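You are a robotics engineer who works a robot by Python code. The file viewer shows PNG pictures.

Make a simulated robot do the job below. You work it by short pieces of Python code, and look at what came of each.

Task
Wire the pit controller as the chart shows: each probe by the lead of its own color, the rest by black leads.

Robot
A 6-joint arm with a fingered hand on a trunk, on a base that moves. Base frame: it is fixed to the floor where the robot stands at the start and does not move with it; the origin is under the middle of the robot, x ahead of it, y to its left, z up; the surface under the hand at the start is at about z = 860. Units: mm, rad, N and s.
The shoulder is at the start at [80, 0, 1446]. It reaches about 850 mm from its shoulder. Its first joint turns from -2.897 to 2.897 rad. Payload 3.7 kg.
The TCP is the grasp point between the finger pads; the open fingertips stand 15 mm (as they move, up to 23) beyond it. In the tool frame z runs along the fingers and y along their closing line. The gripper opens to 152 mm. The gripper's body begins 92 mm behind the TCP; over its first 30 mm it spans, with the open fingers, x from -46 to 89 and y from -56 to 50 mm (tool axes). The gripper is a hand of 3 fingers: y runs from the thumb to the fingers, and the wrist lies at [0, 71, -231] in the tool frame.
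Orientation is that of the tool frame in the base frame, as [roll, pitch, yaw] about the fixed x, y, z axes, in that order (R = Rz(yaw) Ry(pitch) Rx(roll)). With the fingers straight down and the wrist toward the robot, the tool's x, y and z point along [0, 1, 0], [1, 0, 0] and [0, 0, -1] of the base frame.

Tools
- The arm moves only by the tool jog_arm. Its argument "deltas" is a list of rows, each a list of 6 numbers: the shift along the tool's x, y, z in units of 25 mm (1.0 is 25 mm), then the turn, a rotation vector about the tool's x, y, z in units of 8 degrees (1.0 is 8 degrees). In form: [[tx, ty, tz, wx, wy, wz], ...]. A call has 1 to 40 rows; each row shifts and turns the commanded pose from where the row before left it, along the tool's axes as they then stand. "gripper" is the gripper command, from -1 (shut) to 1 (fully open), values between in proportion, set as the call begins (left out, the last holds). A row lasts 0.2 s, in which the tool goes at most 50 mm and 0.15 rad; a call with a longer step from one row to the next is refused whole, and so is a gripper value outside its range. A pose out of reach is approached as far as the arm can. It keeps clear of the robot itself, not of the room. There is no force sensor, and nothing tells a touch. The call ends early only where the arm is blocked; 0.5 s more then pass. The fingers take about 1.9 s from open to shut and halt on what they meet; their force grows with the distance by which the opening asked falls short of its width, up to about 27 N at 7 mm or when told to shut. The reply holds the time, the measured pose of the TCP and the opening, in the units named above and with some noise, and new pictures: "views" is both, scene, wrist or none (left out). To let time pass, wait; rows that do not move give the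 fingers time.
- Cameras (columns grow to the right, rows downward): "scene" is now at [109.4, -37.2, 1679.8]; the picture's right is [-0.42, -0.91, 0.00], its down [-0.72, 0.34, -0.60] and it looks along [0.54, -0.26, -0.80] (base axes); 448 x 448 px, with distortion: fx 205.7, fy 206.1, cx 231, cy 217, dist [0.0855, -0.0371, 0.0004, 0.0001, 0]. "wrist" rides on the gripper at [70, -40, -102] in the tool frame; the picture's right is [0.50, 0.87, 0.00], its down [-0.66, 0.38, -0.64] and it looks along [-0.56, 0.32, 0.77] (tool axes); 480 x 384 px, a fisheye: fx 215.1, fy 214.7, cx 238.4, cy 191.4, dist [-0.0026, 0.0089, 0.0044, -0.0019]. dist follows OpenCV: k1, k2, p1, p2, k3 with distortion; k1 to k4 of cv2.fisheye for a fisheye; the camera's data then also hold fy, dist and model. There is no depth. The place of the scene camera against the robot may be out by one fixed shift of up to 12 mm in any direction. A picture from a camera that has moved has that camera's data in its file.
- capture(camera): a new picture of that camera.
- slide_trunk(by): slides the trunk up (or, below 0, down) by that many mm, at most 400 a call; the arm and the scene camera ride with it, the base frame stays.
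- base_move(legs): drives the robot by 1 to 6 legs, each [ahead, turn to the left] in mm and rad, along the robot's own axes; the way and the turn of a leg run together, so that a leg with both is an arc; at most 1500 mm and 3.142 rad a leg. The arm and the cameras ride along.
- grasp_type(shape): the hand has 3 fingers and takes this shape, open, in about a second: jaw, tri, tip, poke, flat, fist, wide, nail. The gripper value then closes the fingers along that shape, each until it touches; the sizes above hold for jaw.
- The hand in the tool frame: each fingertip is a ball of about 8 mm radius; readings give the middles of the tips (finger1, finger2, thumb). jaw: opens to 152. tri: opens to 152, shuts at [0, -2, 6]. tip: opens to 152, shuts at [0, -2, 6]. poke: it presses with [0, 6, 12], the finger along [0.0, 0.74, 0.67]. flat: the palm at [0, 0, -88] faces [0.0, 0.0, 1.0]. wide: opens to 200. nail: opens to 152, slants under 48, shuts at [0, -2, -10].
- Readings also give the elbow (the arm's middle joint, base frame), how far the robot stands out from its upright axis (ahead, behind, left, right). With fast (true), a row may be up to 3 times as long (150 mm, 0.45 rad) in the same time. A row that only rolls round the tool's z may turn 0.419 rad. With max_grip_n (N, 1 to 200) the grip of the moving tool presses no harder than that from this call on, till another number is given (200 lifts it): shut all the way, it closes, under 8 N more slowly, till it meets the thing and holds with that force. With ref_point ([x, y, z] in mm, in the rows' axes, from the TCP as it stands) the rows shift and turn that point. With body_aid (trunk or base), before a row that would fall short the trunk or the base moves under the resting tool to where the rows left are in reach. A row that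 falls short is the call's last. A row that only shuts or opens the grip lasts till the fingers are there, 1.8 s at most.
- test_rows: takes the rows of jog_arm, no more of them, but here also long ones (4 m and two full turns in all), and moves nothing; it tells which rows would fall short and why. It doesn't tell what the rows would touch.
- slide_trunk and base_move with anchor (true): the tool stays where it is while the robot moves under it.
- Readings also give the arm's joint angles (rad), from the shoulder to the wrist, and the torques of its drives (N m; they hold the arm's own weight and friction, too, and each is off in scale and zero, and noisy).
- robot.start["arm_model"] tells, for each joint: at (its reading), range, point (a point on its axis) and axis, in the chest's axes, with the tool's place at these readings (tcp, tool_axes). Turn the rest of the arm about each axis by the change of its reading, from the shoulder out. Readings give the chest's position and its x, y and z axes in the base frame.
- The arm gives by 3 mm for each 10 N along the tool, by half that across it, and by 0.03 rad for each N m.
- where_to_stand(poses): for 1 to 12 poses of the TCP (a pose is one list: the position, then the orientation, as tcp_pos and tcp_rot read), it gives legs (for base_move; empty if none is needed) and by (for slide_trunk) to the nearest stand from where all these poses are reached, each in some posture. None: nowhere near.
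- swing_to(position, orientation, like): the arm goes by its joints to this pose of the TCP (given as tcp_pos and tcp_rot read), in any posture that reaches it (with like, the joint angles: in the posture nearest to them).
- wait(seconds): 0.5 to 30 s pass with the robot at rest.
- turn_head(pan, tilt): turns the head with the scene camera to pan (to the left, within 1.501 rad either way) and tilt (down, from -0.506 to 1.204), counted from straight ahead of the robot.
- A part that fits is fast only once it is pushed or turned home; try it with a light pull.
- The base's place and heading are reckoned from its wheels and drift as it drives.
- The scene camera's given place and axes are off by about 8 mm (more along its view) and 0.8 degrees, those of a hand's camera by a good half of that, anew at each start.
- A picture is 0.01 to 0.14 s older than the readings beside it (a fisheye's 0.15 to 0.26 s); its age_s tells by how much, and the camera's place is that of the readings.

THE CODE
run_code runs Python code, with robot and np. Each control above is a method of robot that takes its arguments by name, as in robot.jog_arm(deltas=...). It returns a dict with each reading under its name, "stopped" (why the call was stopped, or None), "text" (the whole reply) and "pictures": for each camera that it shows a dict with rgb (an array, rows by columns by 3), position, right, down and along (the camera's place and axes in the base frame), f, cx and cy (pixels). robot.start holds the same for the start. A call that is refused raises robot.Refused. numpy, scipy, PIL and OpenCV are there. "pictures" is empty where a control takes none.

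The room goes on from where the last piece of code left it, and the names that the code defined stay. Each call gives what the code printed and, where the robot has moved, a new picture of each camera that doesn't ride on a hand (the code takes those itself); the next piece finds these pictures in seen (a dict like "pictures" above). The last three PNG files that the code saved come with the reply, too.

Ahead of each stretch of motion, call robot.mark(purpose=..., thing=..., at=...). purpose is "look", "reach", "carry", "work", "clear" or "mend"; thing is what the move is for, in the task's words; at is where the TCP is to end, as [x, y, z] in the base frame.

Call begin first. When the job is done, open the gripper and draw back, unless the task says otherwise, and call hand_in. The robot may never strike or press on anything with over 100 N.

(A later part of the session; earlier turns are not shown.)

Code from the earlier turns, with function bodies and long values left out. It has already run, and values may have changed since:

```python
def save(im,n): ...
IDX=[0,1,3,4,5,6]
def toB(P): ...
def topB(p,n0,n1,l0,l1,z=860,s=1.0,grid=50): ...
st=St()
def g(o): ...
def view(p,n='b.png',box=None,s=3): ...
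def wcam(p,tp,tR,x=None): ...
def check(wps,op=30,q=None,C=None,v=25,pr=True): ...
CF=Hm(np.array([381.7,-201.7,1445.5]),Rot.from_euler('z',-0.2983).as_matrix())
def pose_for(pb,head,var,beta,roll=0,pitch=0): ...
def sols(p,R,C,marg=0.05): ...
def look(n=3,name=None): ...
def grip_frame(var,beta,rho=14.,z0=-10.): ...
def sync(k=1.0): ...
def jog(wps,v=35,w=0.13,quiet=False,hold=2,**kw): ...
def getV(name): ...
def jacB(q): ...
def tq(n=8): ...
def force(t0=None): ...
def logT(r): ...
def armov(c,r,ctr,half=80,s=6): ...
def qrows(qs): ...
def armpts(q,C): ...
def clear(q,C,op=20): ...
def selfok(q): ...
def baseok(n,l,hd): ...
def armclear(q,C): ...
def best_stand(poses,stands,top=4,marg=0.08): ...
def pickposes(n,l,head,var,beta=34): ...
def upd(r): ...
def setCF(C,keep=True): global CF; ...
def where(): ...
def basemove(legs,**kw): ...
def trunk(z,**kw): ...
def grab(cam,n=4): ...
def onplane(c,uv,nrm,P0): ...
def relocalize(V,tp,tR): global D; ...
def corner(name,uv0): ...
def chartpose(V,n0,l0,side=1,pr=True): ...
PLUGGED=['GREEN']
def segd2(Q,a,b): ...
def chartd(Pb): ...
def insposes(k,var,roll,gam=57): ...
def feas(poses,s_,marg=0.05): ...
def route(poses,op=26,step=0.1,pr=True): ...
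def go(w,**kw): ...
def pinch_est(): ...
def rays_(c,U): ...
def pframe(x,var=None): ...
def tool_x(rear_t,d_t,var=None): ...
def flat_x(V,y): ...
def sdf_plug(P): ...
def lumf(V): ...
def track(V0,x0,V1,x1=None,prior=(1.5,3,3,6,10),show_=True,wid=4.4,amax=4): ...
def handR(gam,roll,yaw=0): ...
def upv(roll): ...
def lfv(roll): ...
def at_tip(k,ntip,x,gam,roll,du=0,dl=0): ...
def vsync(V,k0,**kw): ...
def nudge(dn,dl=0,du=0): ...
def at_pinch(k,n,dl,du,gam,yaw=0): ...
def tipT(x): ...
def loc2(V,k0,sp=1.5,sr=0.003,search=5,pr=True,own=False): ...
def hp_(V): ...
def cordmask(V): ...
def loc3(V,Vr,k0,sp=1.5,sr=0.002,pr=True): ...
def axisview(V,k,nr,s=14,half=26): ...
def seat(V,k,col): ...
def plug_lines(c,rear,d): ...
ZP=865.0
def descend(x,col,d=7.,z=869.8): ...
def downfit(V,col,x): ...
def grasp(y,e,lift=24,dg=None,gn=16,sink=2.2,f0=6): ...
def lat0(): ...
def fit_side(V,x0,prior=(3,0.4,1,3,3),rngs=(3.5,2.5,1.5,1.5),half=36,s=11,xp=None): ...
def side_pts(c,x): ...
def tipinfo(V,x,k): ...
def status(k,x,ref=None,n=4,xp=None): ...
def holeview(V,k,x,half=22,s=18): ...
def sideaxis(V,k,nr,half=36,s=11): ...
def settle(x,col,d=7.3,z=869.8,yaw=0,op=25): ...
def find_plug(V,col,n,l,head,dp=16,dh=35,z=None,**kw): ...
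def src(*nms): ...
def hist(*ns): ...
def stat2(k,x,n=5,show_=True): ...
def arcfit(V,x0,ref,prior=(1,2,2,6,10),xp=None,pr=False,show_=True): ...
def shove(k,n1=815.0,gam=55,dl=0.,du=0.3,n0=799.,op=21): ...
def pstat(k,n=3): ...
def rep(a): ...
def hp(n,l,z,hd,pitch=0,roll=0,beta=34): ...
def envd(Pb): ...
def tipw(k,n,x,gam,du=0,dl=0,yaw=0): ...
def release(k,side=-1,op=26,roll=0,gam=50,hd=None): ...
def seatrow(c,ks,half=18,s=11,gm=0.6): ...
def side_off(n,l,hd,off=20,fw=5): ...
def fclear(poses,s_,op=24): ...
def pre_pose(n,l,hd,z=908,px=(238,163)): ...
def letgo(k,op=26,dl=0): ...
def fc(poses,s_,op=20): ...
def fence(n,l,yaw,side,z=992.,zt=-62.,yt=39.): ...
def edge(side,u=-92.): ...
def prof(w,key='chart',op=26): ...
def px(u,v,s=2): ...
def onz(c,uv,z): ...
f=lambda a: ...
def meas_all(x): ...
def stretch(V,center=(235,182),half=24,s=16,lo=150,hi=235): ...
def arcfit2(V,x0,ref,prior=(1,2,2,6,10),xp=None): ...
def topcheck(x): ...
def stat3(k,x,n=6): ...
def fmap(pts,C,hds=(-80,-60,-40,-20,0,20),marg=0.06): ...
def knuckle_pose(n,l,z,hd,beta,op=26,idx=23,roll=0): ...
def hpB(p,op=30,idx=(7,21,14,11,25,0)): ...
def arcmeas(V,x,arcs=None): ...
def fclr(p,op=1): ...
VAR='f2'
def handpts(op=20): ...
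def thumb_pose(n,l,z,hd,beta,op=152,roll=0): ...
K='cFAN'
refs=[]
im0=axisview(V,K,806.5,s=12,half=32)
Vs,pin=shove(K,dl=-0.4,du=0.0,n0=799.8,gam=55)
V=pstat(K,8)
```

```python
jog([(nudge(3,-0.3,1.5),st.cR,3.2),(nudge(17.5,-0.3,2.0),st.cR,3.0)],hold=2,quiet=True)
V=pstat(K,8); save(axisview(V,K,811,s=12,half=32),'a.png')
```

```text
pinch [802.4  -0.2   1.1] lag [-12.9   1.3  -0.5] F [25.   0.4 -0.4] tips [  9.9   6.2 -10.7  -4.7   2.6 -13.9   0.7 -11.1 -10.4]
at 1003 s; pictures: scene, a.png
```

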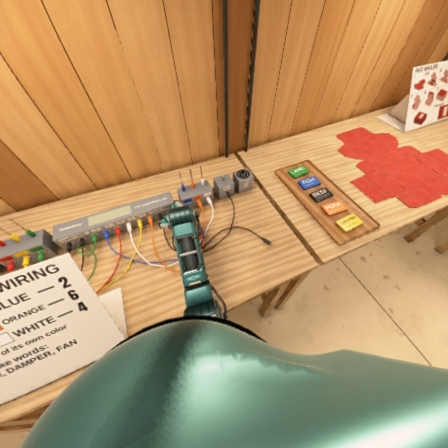

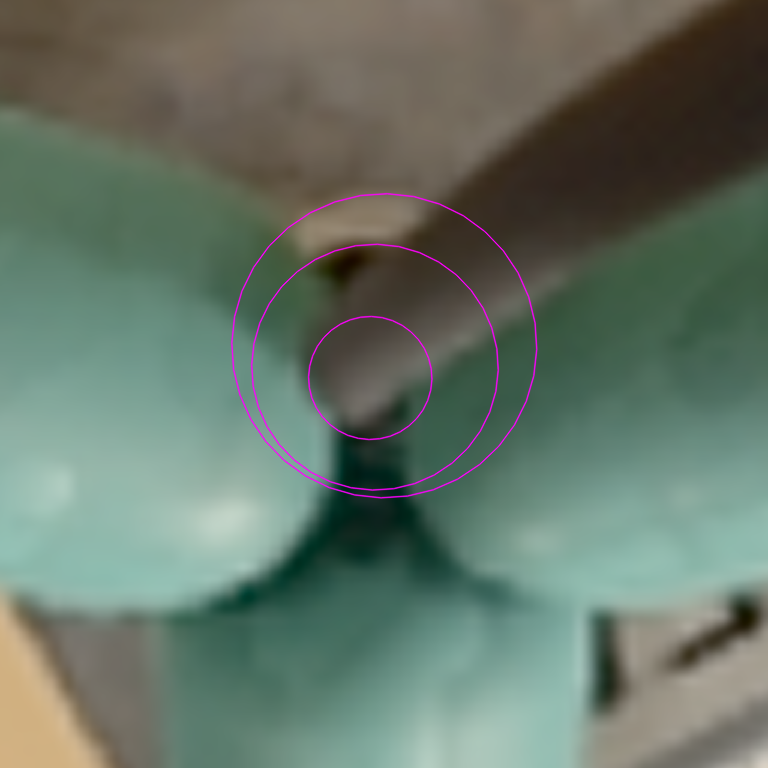

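```python
lag=st.lag; tg=pose_for((786,-466,968),4,VAR,47,12)
robot.mark(purpose='clear',thing='plug in the FAN jack of the controller',at=list(map(float,tg[0])))
w=[(nudge(lag[0]-0.3,0,lag[2]*0.5),st.cR,9)]
jog(w,hold=0,quiet=True)
w=[(st.cp,st.cR),(nudge(-0.5),st.cR),(nudge(-4,0,1.5),st.cR,6),(nudge(-10,3,24),st.cR,11),tg+(26,)]
bad,path=check(w,op=26); go(w,hold=3,gripper=g(26)); PLUGGED.append(K)
V=look(16,'seat '+K); tp,tR=loc3(V,refs[-1],'cFAN',sp=2.5,sr=0.001); c=wcam(V,tp,tR)
save(seatrow(c,[K,'cDAMPER','j6','j5'],half=20,s=11,gm=0.6),'z.png'); view(V,'w.png',s=2)
S=grab('scene',6); save(topB(S,420,900,-850,-150,z=865,s=2),'t.png')
```

```text
ik err 0.0001 margins [2.65 1.43 0.68 2.57 0.17 1.82] maxstep 0.09 qend [ 0.21  0.43  0.    1.89 -0.29 -1.84 -1.18] {'table': 0, 'wall': 273, 'boxes': 6, 'probes': 56, 'chart': 167, 'plugs': 4}
test(9 rows): every row is in reach
t 1006.8 pinch [ 786.6 -464.8  968.7] fk-cmd [0.6 1.2 0.7] [ 0.35 -0.09 -0.12] open 25.6 rho [22.6 22.5 21. ] z [-10.   -9.7 -10.7] tipz [969.9 989.6 962.9] 
   q [0.211, 0.435, 0.0, 1.888, -0.288, -1.843, -1.178] tq [-0.24, 11.4, -0.43, 4.86, -0.06, 0.78, 0.1]
loc3 [-0.1   0.75 -0.46] [-0.01  0.    0.09] 5558 med 0.17
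at 1007 s; pictures: scene, z.png, w.png, t.png
```

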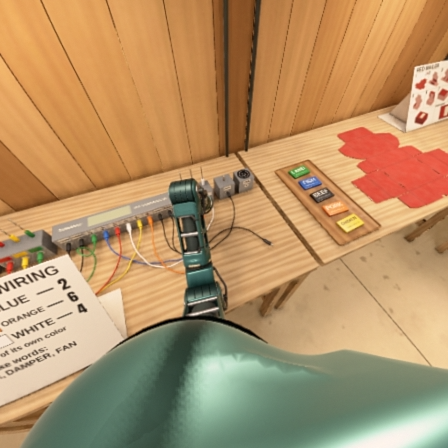

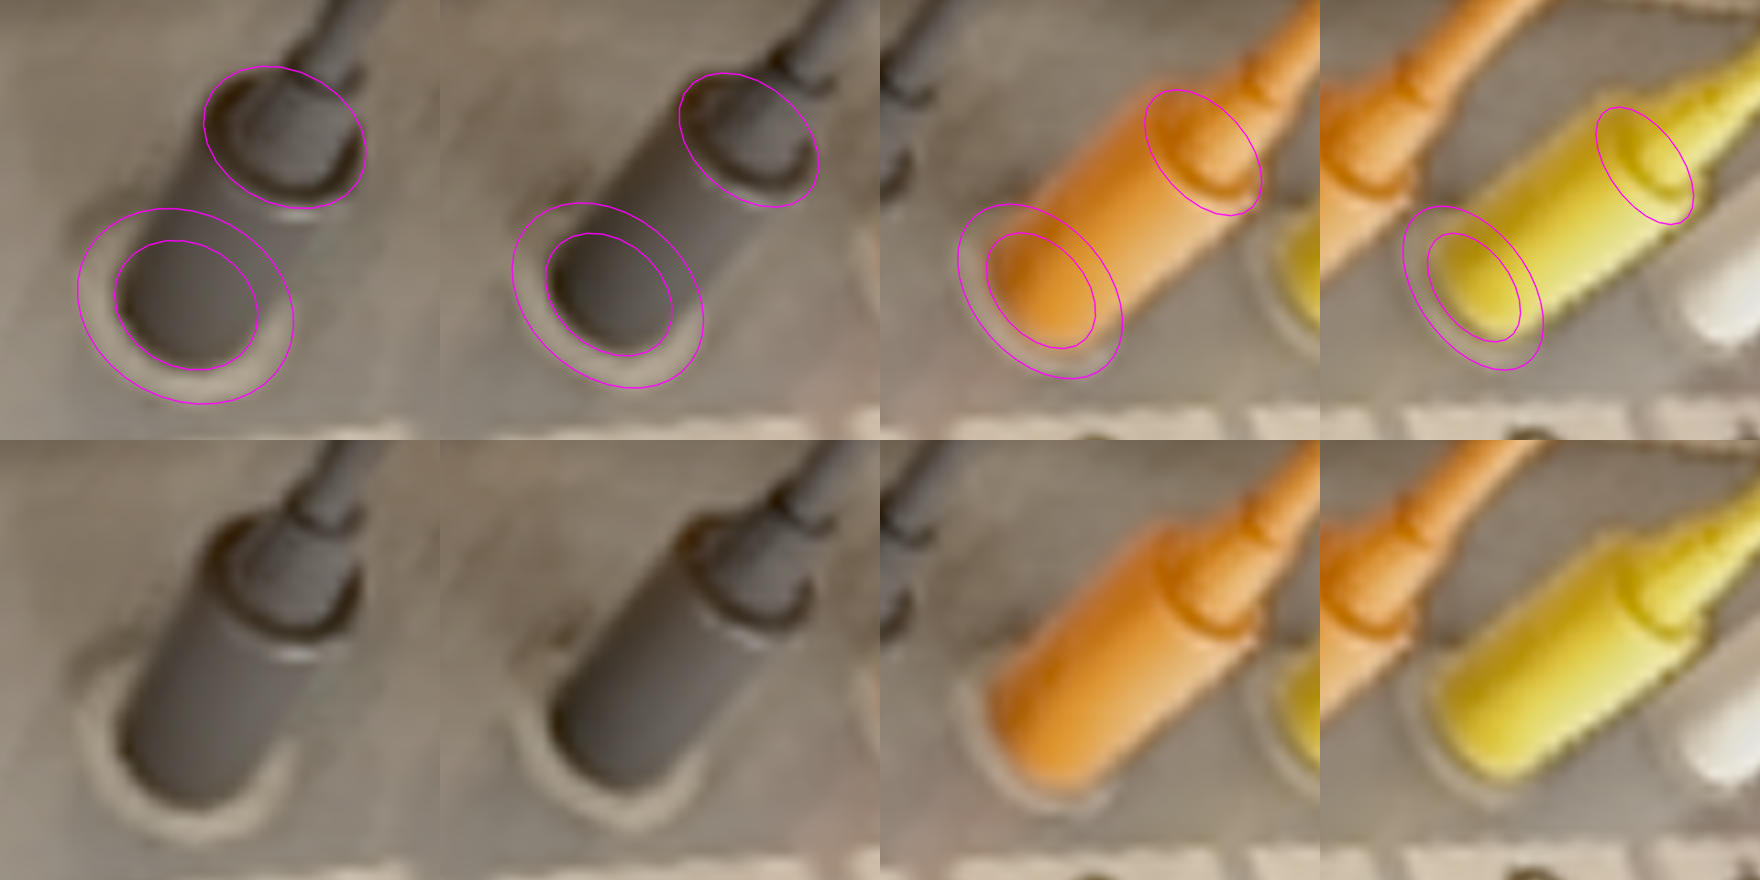

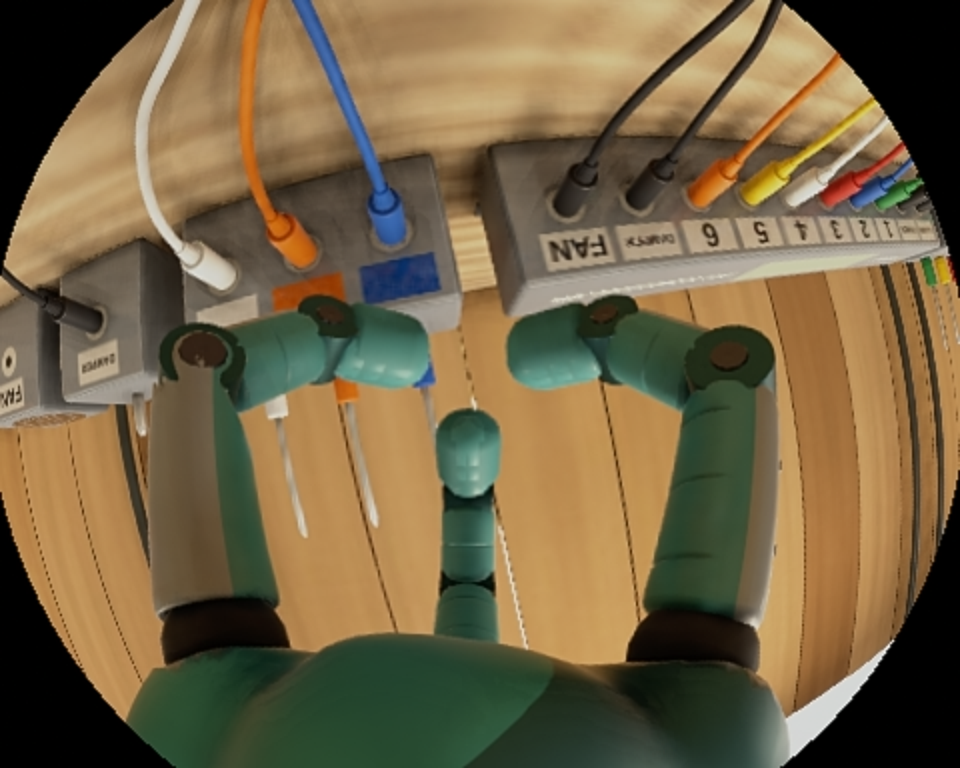

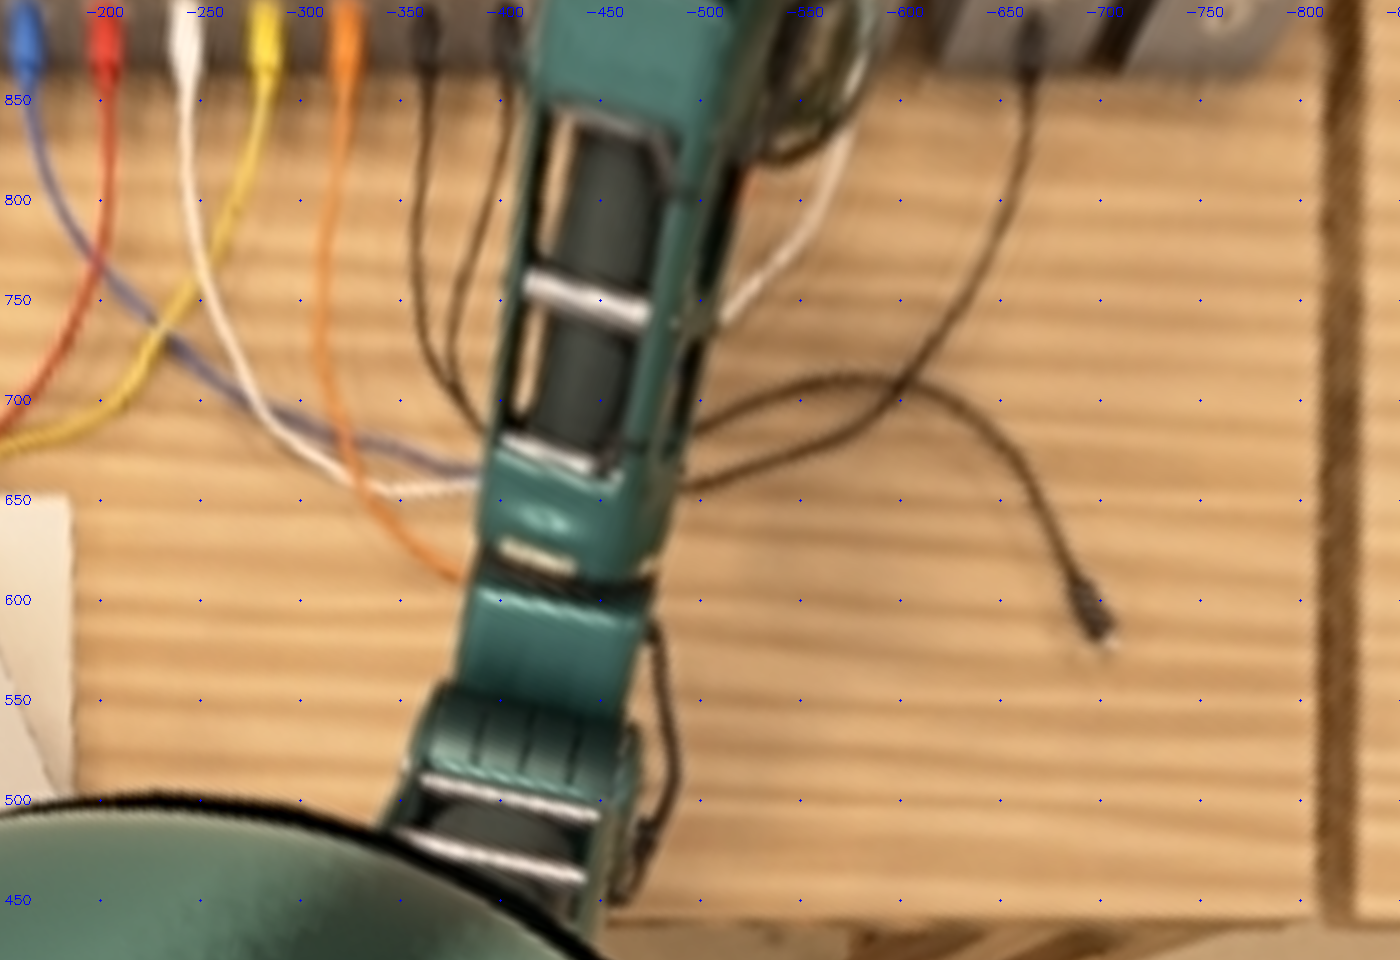

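```python
relocalize(V,tp,tR); sync(); ROLL=0
s_=(191,-370,0,1300)
for v in('f1','f2'):
    for h in(-160,-152,-145,-135): print(v,h,fc(pickposes(587,-690,h,v),s_,26))
    for r_ in(0,-15,-29,15,29): print('  FAN',v,r_,fc(insposes('FAN',v,r_),s_))
VAR='f1'
for h in(-152,-145):
    pp=pre_pose(587,-690,h); print([(q[IDX].round(2).tolist(),bool(selfok(q)),clear(q,CF,26)) for q in sols(*pp,CF,0.04)])
```

```text
base [ 190.6 -371.3 1300. ] hd 0.1
f1 -160 None
f1 -152 ([0.55, 0.43, 1.55, -0.44, -1.53, 2.88], 0.12, {'boxes': 155, 'chart': 232})
f1 -145 ([0.56, 0.4, 1.61, -0.38, -1.51, 2.77], 0.24, {'boxes': 159, 'chart': 229})
f1 -135 ([0.57, 0.35, 1.69, -0.28, -1.48, 2.6], 0.38, {'boxes': 167, 'chart': 227})
  FAN f1 0 None
  FAN f1 -15 ([0.79, 0.84, 0.75, 0.63, -1.51, -0.14], 0.27, {'boxes': 2, 'chart': 310})
  FAN f1 -29 ([0.73, 0.7, 1.02, 0.44, -1.46, -0.12], 0.32, {'boxes': -1, 'chart': 287})
  FAN f1 15 None
  FAN f1 29 None
f2 -160 None
f2 -152 None
f2 -145 None
f2 -135 None
  FAN f2 0 ([0.67, 0.6, 1.17, -0.18, -0.97, -1.37], 0.77, {'boxes': 2, 'chart': 272})
  FAN f2 -15 ([0.61, 0.52, 1.24, -0.45, -0.82, -1.28], 0.91, {'boxes': 2, 'chart': 250})
  FAN f2 -29 ([0.55, 0.46, 1.23, -0.81, -0.67, -1.08], 1.07, {'boxes': -1, 'chart': 231})
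  FAN f2 15 ([0.74, 0.71, 1.0, 0.05, -1.08, -1.41], 0.67, {'boxes': 2, 'chart': 293})
  FAN f2 29 ([0.79, 0.85, 0.72, 0.25, -1.12, -1.46], 0.47, {'boxes': -1, 'chart': 315})
[([0.53, 0.52, 1.54, -0.44, -1.61, 2.86], True, {'table': 36, 'wall': 397, 'boxes': 149, 'probes': 191, 'chart': 238, 'plugs': 130})]
[([0.53, 0.48, 1.61, -0.39, -1.6, 2.76], True, {'table': 36, 'wall': 401, 'boxes': 152, 'probes': 191, 'chart': 234, 'plugs': 132})]
at 1007 s; pictures: none, as the robot has not moved
```

```python
VAR='f1'; TIPL=37.5; ROLL=0
pp=pre_pose(587,-690,-148)
w,cl=route([hp(700,-590,1000,-75,4),pp],op=26); print([tuple(toB(p+R@grip_frame(VAR,0)[0]).round().astype(int).tolist()) for p,R,_ in w[::4]])
robot.mark(purpose='reach',thing='loose plug of the black FAN lead',at=list(map(float,pp[0])))
if min(cl.values())>8 and go(w,hold=3):
    V=look(5,'k3R'); view(V,'w.png',s=2); x=find_plug(V,'black',587,-690,-152,dp=16,dh=16,z=ZP); save(topB(V,500,680,-780,-600,z=863,s=4,grid=20),'t.png')
```

```text
rows 39 qend [ 0.53  0.5   0.    1.58 -0.41 -1.6   2.8 ] {'table': 36, 'wall': 274, 'boxes': 52, 'probes': 48, 'chart': 176, 'plugs': 53} selfok True
[(800, -477, 982), (813, -507, 1010), (811, -543, 1030), (794, -576, 1038), (769, -599, 1035), (739, -608, 1023), (712, -600, 1007), (684, -612, 982), (651, -648, 949), (621, -678, 921)]
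test(39 rows): every row is in reach
t 1015.7 pinch [ 609.5 -692.9  907.3] fk-cmd [ 2.2 -0.8 -0.7] [ 0.03 -0.02  0.32] open 25.6 rho [22.6 22.5 21. ] z [-10.   -9.7 -10.7] tipz [923.8 904.6 905.8] 
   q [0.532, 0.503, 0.0, 1.573, -0.41, -1.597, 2.8] tq [-0.01, 12.6, -1.01, 4.9, -0.4, 0.52, -0.13]
coarse [   0.59  592.   -680.5  -144.  ]
plug black rear n,l,head,z [ 591.6 -682.2 -150.4  865. ] sd [0.16 0.16 0.57 0.01] med 0.10 [30]
at 1016 s; pictures: scene, w.png, fit.png, t.png
```

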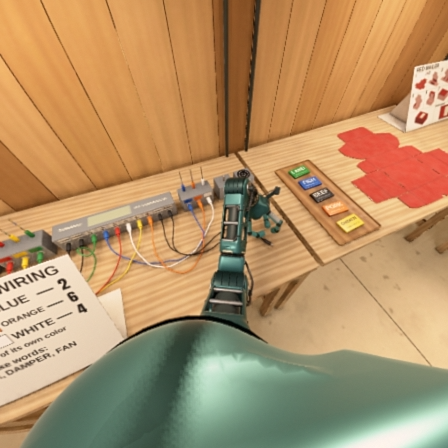

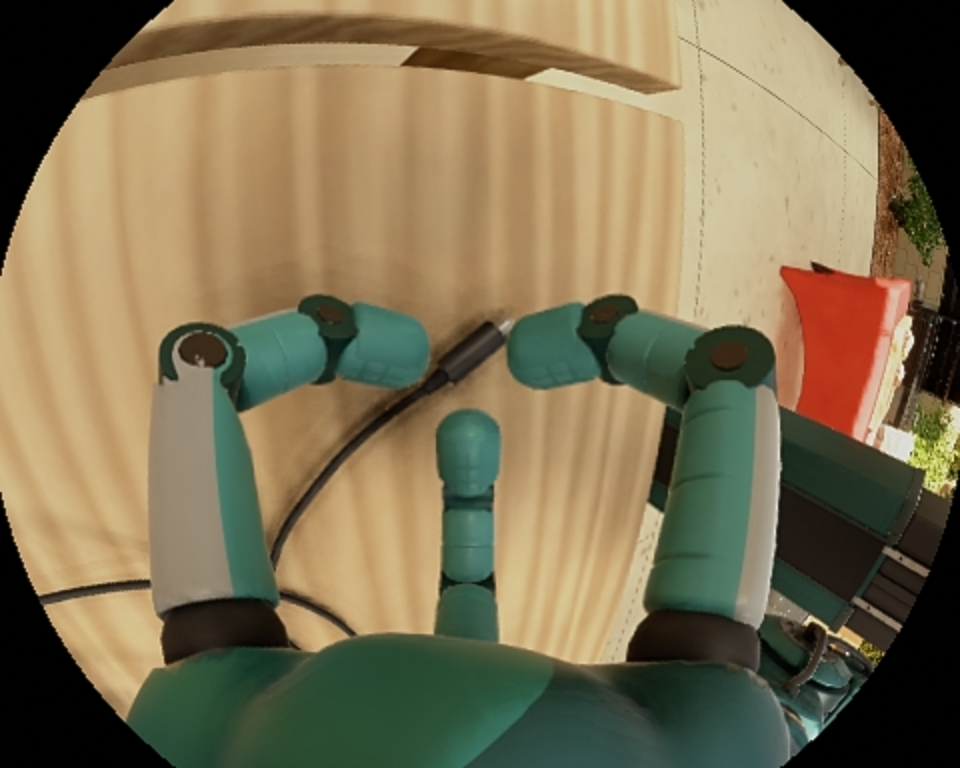

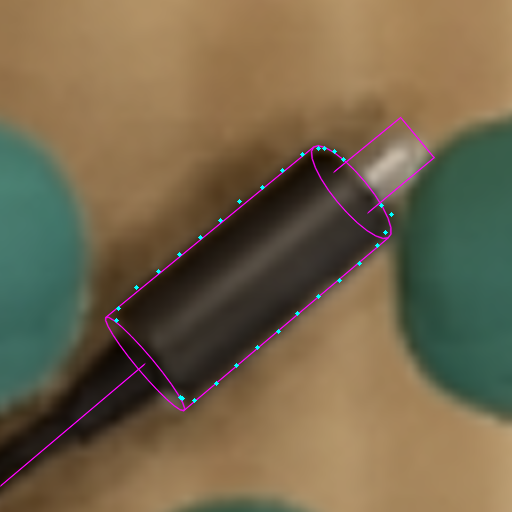

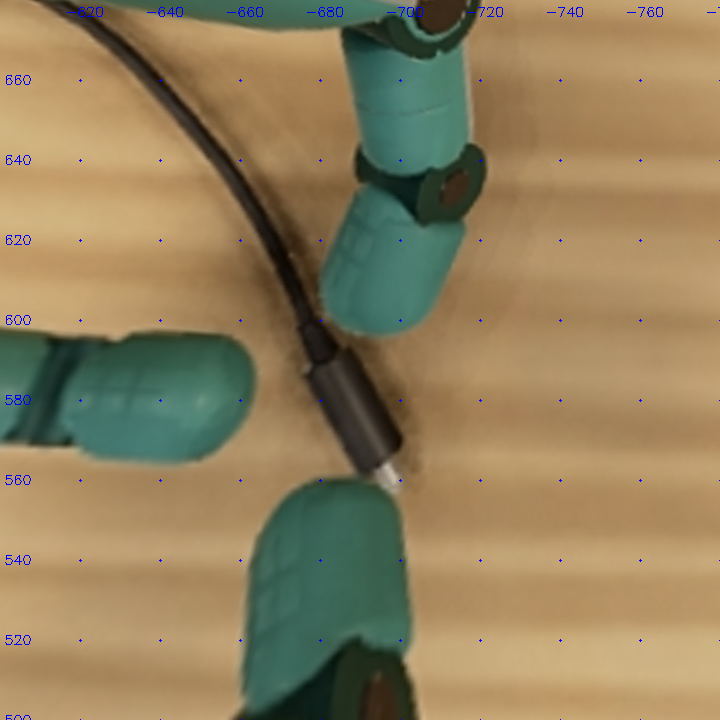

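```python
x[2]+=1.0
Vd,y,e=descend(x,'black',d=7.2,z=869.5)
if np.abs(e-[7.2,0]).max()<2.6 and abs(y[2]-x[2])<4:
    y[2]=(y[2]+x[2])/2
    V=grasp(y,e,dg=7.2,sink=2.6,lift=26); WPIN=0.7
    xt,im=fit_side(V,[-5.8,lat0(),-4.4,1,37],xp=[-5.8,lat0(),-4.4,1.5,37],half=44,s=10); save(im,'fit2.png'); print(st.tips,topcheck(xt))
```

```text
ik err 0.0000 margins [2.32 1.56 0.94 2.44 0.42 0.16] maxstep 0.04 qend [ 0.55  0.41  0.    1.59 -0.42 -1.53  2.85] {'table': -2, 'wall': 409, 'boxes': 155, 'probes': 199, 'chart': 230, 'plugs': 131}
t 1017.6 pinch [ 585.2 -686.3  871.3] fk-cmd [-0.2 -0.4  1.8] [ 0.12 -0.16  0.06] open 25.9 rho [22.6 20.9 21. ] z [-10.  -10.7 -10.7] tipz [887.8 870.4 869.8] 
   q [0.548, 0.408, 0.0, 1.593, -0.414, -1.534, 2.843] tq [-0.42, 10.63, -0.53, 3.73, 0.05, 0.65, -0.07]
plug black rear n,l,head,z [ 591.3 -682.3 -149.2  864.7] sd [0.17 0.21 0.73 0.01] med 0.14 [23]
pinch ahead of rear 7.2, left 0.3
closed 13.2 [  9.3   5.3 -11.3 -13.    7.3 -11.6  -0.3 -13.7 -10. ] [ 585.4 -685.7  870.1]
lifted 13.1
t 1021.4 pinch [ 584.7 -685.7  896.3] fk-cmd [-0.6 -0.1  0.7] [ 0.07 -0.05  0.  ] open 9.9 rho [ 8.6 15.  14.1] z [-12.4  -9.7  -9.2] tipz [907.  895.7 895.5] 
   q [0.546, 0.431, 0.0, 1.653, -0.417, -1.611, 2.81] tq [-0.3, 12.18, -0.7, 4.39, -0.37, 0.5, -0.16]
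side fit [-6.18 -0.49 -4.69  2.33 36.9 ] n 29 med 0.12
[[  7.4   4.4 -12.4]
 [-13.1   7.4  -9.7]
 [ -0.1 -14.1  -9.2]] 16.0
at 1021 s; pictures: scene, fit.png, fit2.png
```

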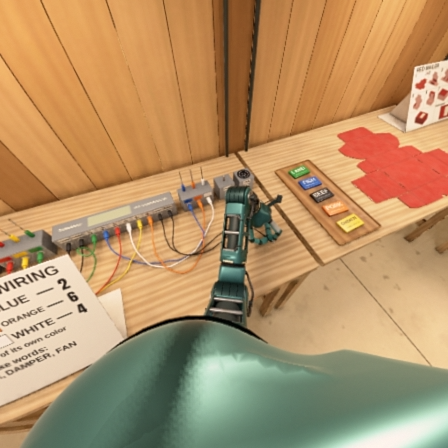

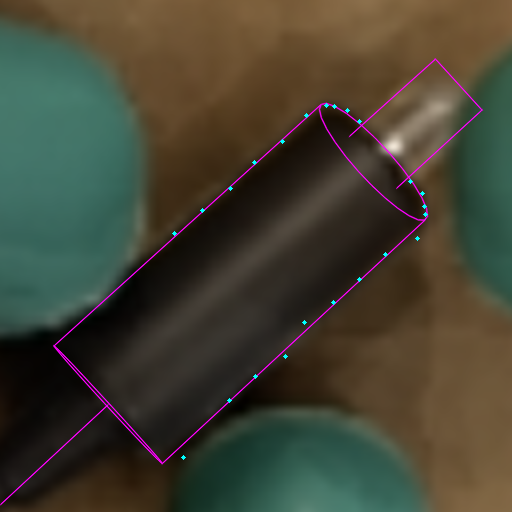

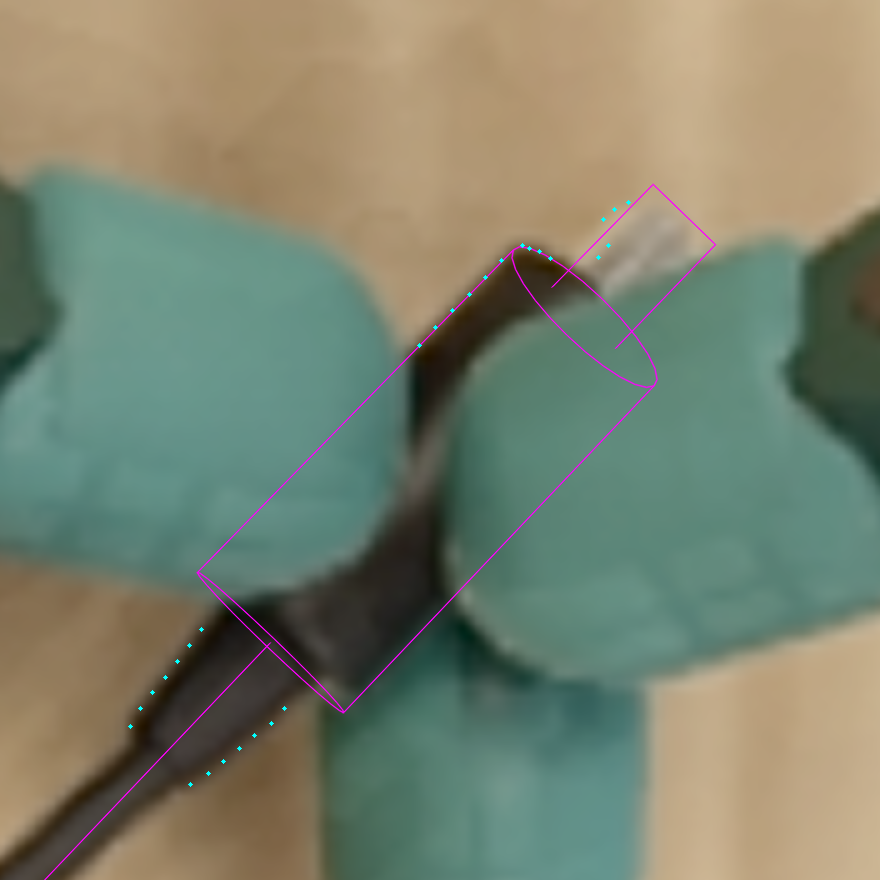

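```python
XP=xt.copy(); K='FAN'; ROLL=-20
tg=at_tip(K,829,np.array([-5.8,-0.6,-4.0,2.6,39.]),46,ROLL)
w,cl=route([hp(612,-715,940,-118,3),hp(685,-745,965,-55,8,-6),hp(765,-738,938,-5,4,-18,40),tg],op=10); w=[(p,R,30) for p,R,_ in w]
print([tuple(toB(p+R@grip_frame(VAR,0)[0]).round().astype(int).tolist()) for p,R,_ in w[::3]])
robot.mark(purpose='carry',thing='black plug to the jack of the FAN box',at=list(map(float,tg[0])))
if min(cl.values())>1 and go(w,hold=3):
    V=look(6,'pre'); tp,tR=vsync(V,K,own=True,sp=2.5); VPRE=wcam(V,tp,tR); T0q=np.array(st.r['joint torques'])[IDX]; WPIN=0
    V,x_,im=status(K,xt,None,n=8); x_,im=fit_side(V,[-5.8,-0.6,-4.0,2.6,39.],prior=(3,0.4,1,2,4),rngs=(3.5,2.5,2,1.5,1.5)); tipinfo(V,x_,K); print(topcheck(x_))
    save(im,'a.png'); save(holeview(V,K,x_),'b.png'); view(V,'w.png',s=2)
```

```text
rows 25 qend [ 0.73  0.78  0.    0.96  0.43 -1.62  0.1 ] {'table': 16, 'wall': 276, 'boxes': 9, 'probes': 118, 'chart': 234, 'plugs': 43} selfok True
[(589, -691, 903), (605, -709, 930), (621, -725, 942), (641, -737, 947), (667, -745, 956), (696, -749, 962), (729, -753, 951), (757, -744, 941), (797, -734, 900)]
test(25 rows): every row is in reach
t 1027.5 pinch [ 795.7 -735.2  899.7] fk-cmd [-1.4 -1.8  0.1] [-0.21  0.07 -0.28] open 10.2 rho [ 9.9 13.5 14.1] z [-10.3 -10.3  -9.2] tipz [911.4 904.4 894.9] 
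   q [0.731, 0.777, 0.0, 0.965, 0.429, -1.625, 0.103] tq [-0.26, 15.96, -0.73, 4.31, 0.47, 0.5, -0.1]
loc2 [ 0.2   0.57 -0.61] [0. 0. 0.] [('FAN', [-0.0, -0.0])]
base [ 190.8 -370.7 1300. ] hd 0.1
  pinch [795.9  -0.5  -0.7] tip [827.5  -1.1  -0.5] pitch 8.9 yaw -0.4 lag [ 0. -0.  0.] F [0. 0. 0.] tips [  8.8   4.6 -10.3 -11.5   7.1 -10.3  -0.1 -14.1  -9.2]
side fit [-5.41 -0.82 -3.72  4.82 42.73] n 23 med 0.17
tip [828.08   0.18  -2.69] sight [ 0.44 -0.51 -0.74] dir [2.  3.1]
15.4
at 1027 s; pictures: scene, a.png, b.png, w.png
```

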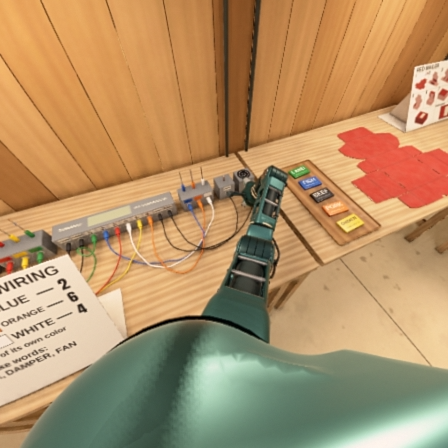

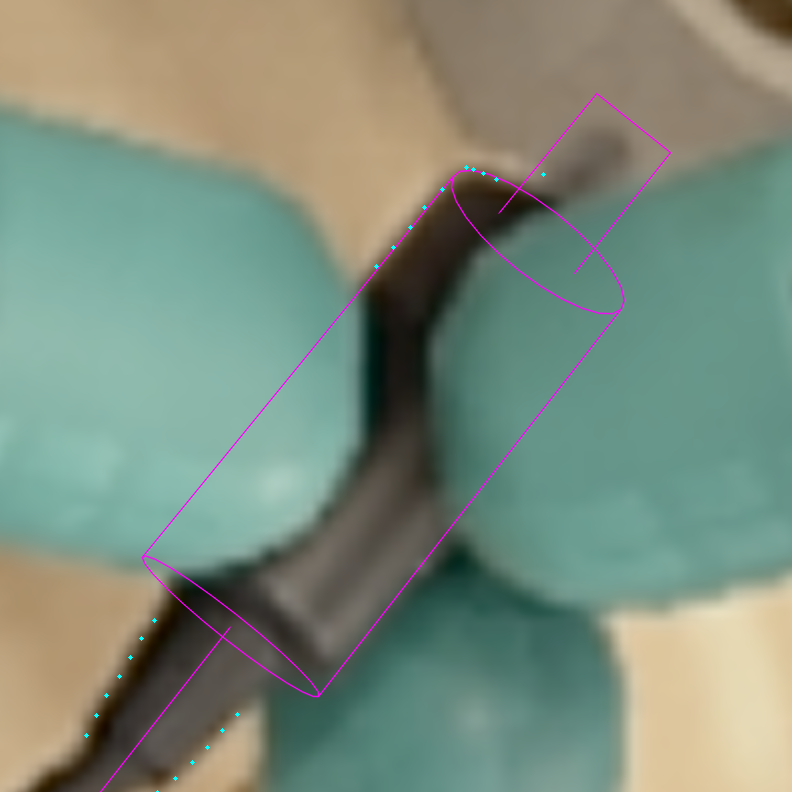

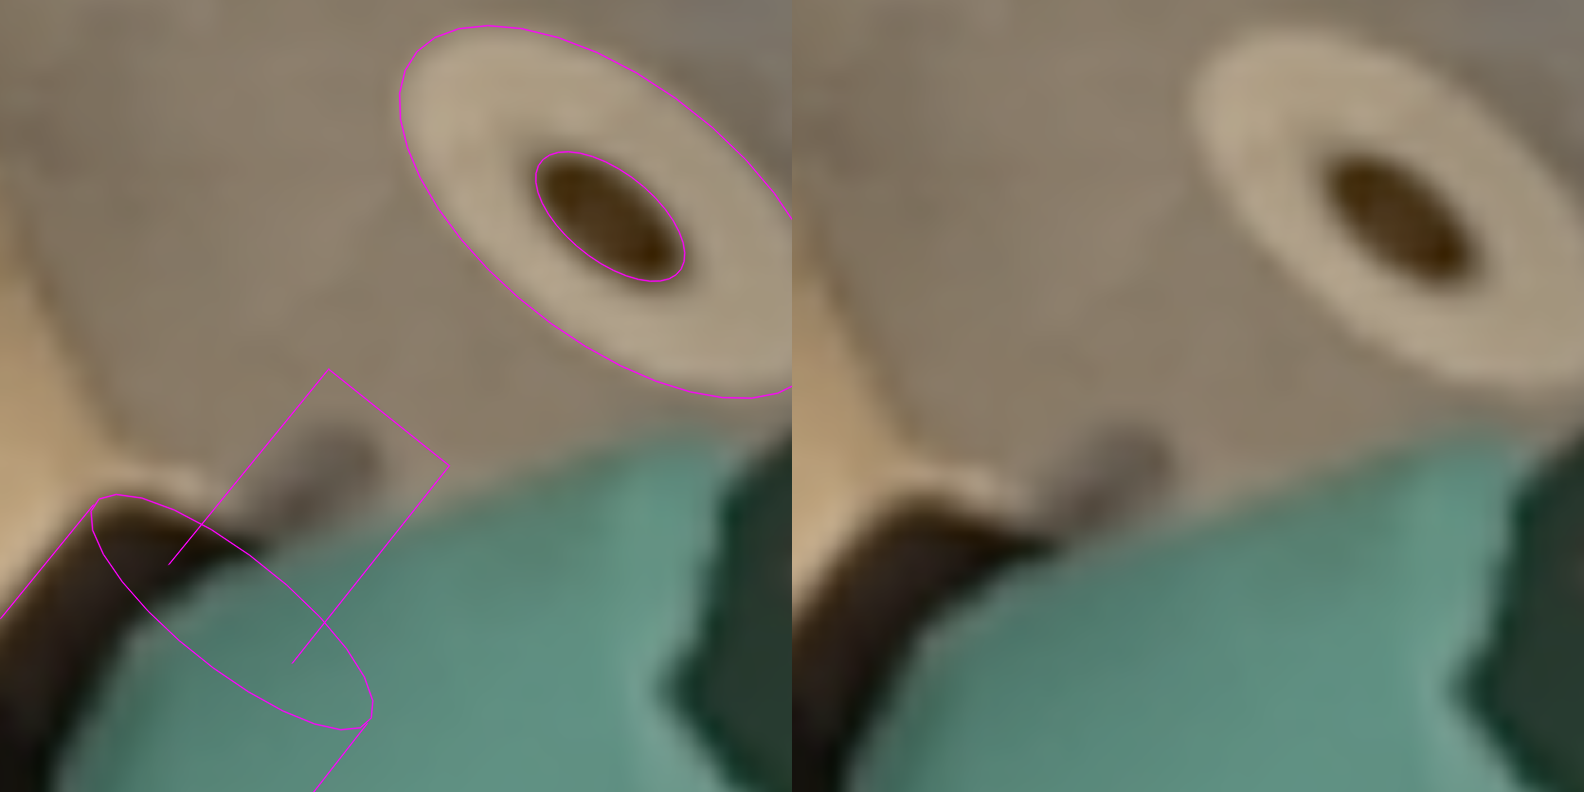

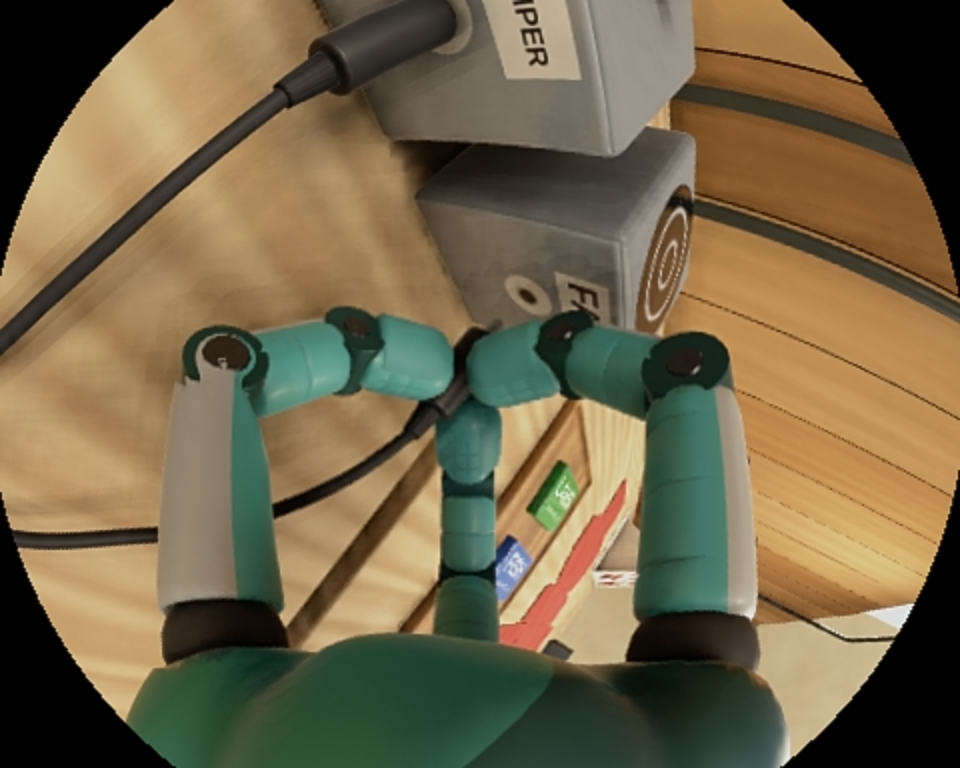

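```python
xt=x_.copy(); XP=xt.copy()
robot.mark(purpose='work',thing='push black plug into the jack of the FAN box',at=list(map(float,nudge(21))))
jog([tipw(K,836.3,xt,48.5,-0.2,0,3.8)+(4,)],hold=2,quiet=True)
V,x_,im=status(K,xt,None,n=8); x_,im=fit_side(V,xt,prior=(3,0.4,0.7,1.5,4),rngs=(2,1.5,1.5),xp=XP); tipinfo(V,x_,K); print(topcheck(x_))
save(holeview(V,K,x_),'a.png')
```

```text
pinch [803.6   0.1   1.1] tip [835.8   0.3   0.6] pitch 5.6 yaw 1.0 lag [-0.5  0.3  0.8] F [-0.9  0.6  1.2] tips [  8.8   4.6 -10.3 -11.5   7.1 -10.3  -0.1 -14.1  -9.2]
side fit [-5.69 -0.93 -3.87  4.98 41.26] n 26 med 0.15
tip [835.57   0.35   1.19] sight [ 0.46 -0.51 -0.72] dir [1.2 7.1]
15.3
at 1029 s; pictures: scene, a.png
```

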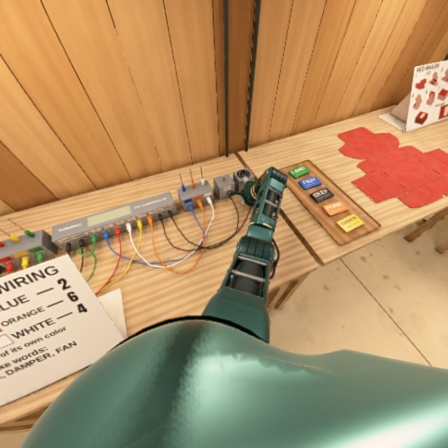

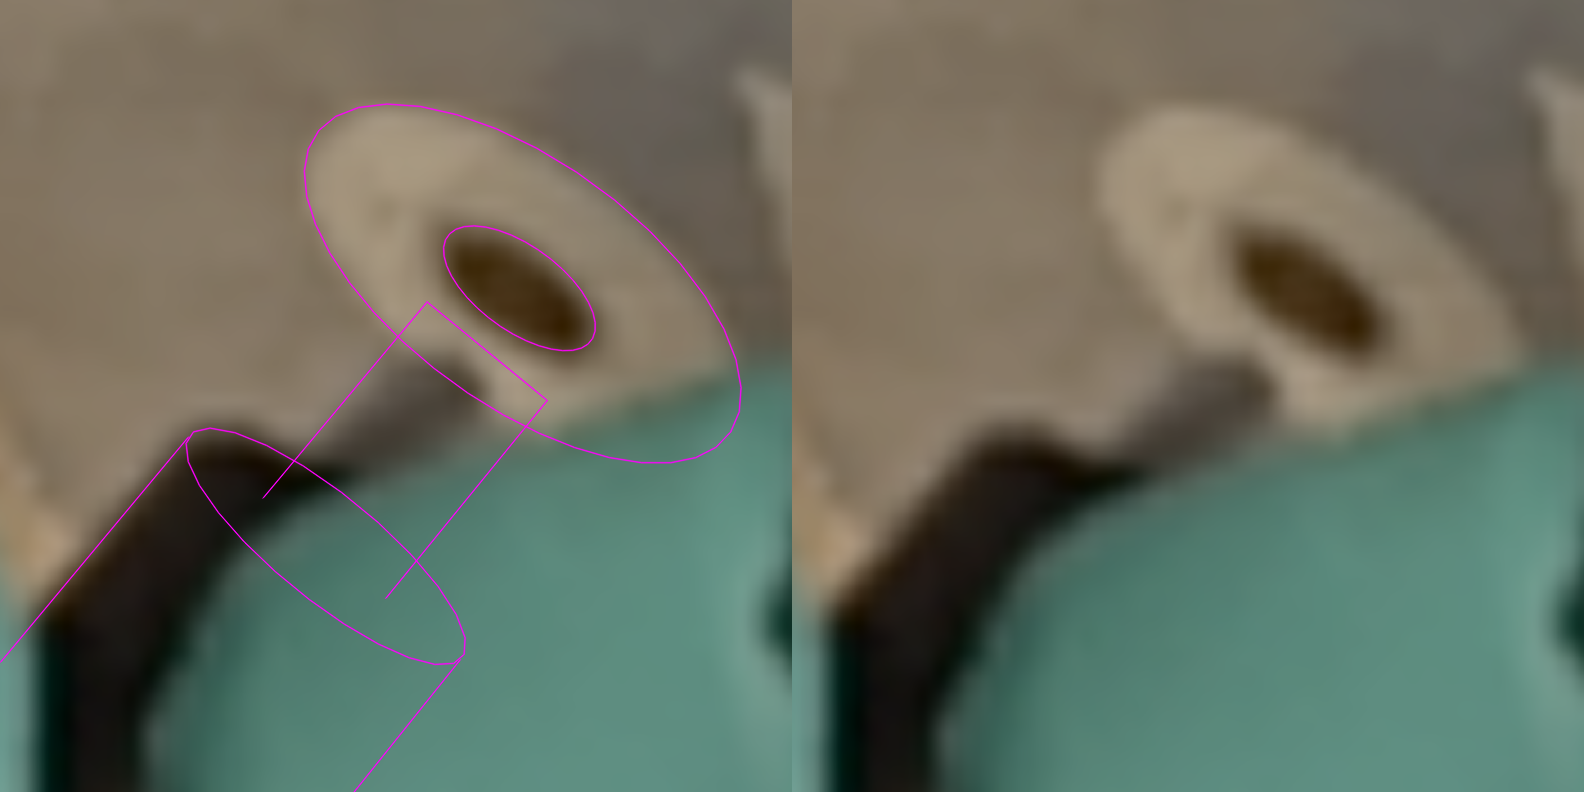

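```python
xt=np.array([-5.55,-0.88,-3.8,4.9,42.0])
jog([(nudge(1.5,-0.1,-0.4),st.cR,2),(nudge(6.3,-0.1,0.2),st.cR,1.7)],hold=2,quiet=True)
V,x_,im=status(K,xt,None,n=6); x_,im=fit_side(V,xt,prior=(3,0.4,1,2,4),rngs=(2,1.5,1.5),xp=xt); tipinfo(V,x_,K)
save(holeview(V,K,x_),'b.png')
```

```text
pinch [808.3  -0.3   1.4] tip [840.4  -0.1   1.2] pitch 6.4 yaw 1.2 lag [-2.1 -0.   0.9] F [ 2.2 -0.2  1.4] tips [  8.8   4.6 -10.3 -11.5   7.1 -10.3  -0.1 -14.1  -9.2]
side fit [-5.48 -0.96 -3.99  5.62 41.87] n 27 med 0.08
tip [840.47   0.3    1.05] sight [ 0.46 -0.51 -0.73] dir [1.9 6.5]
at 1031 s; pictures: scene, b.png
```

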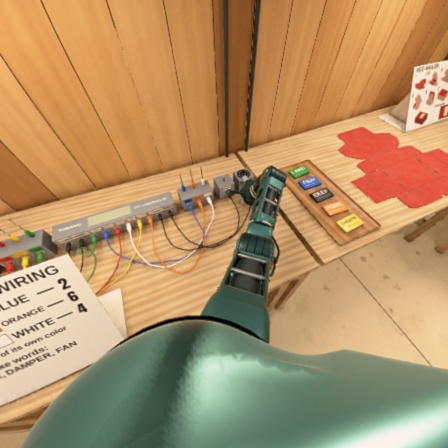

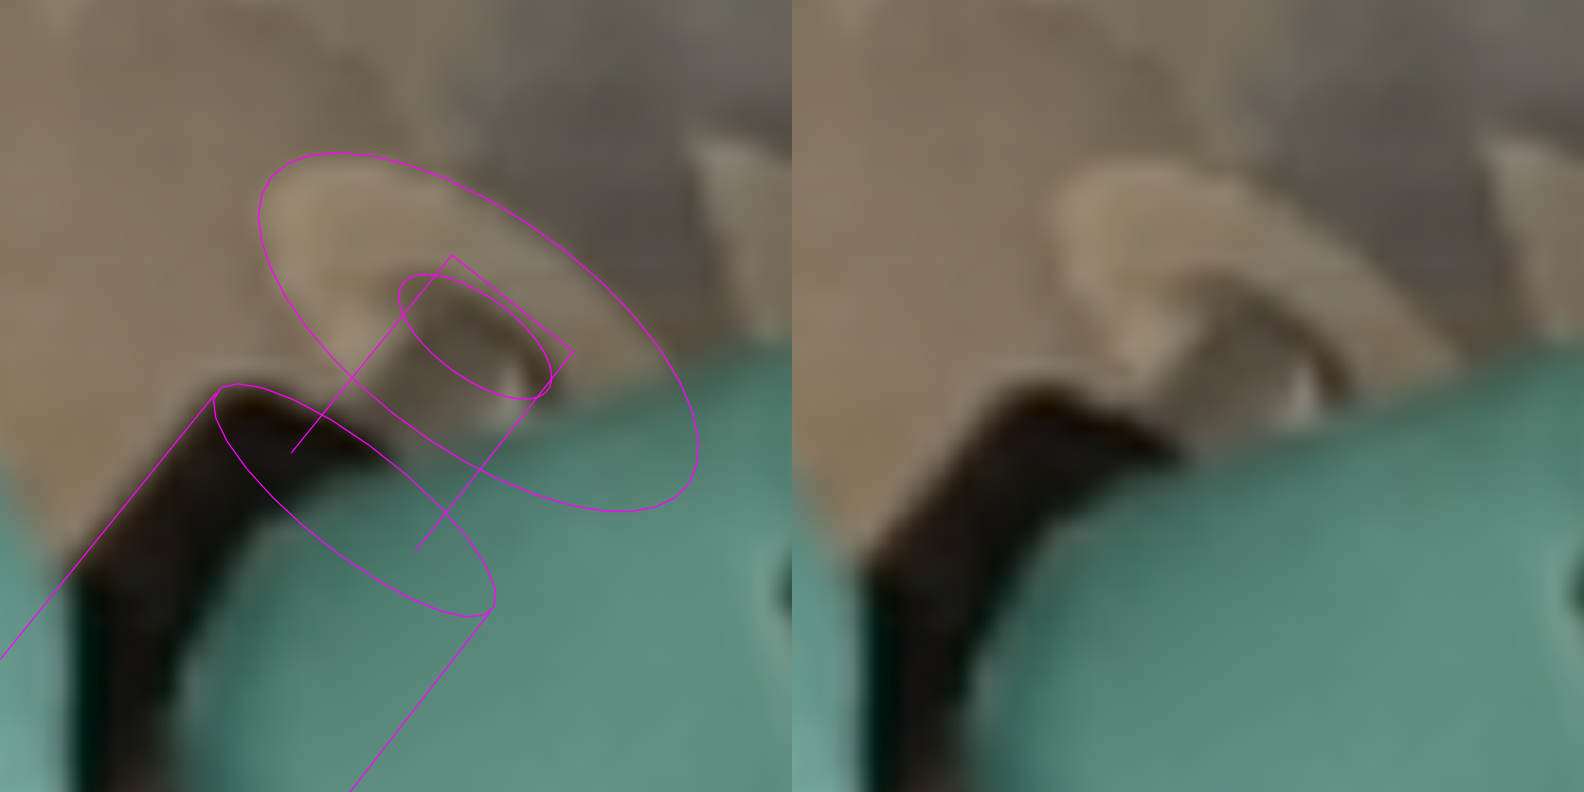

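```python
w=[at_pinch(K,810.2,0.6,1.2,51,4)+(1.4,),at_pinch(K,811.3,1.0,2.8,54,4)+(1.4,),at_pinch(K,813.6,1.1,4.3,57.5,3.5)+(1.4,)]
check(w,op=8); jog(w,hold=2,quiet=True)
V,x_,im=status(K,x_,None,n=6); x_,im=fit_side(V,[-5,-0.9,-3.2,3.5,55],prior=(3,0.4,1.2,2,4),rngs=(3.5,2.5,1.5,1.5)); tipinfo(V,x_,K)
save(sideaxis(V,K,806),'a.png')
```

```text
ik err 0.0000 margins [2.1  1.4  0.91 2.29 0.47 2.95] maxstep 0.06 qend [ 0.76  0.73  0.    0.96  0.57 -1.48 -0.05] {'table': 13, 'wall': 267, 'boxes': 0, 'probes': 113, 'chart': 298, 'plugs': 33}
  pinch [811.1   1.4   3.8] tip [843.    2.1   8.4] pitch 15.4 yaw 2.1 lag [-2.5  0.3 -0.5] F [2.4 1.9 3.6] tips [  7.    3.8 -11.1 -11.9   7.7 -11.   -0.7 -14.2 -10.7]
side fit [-6.15 -1.14 -2.42  3.81 56.73] n 21 med 0.15
tip [842.43   0.8    1.69] sight [ 0.55 -0.51 -0.66] dir [0.2 0.6]
at 1033 s; pictures: scene, a.png
```

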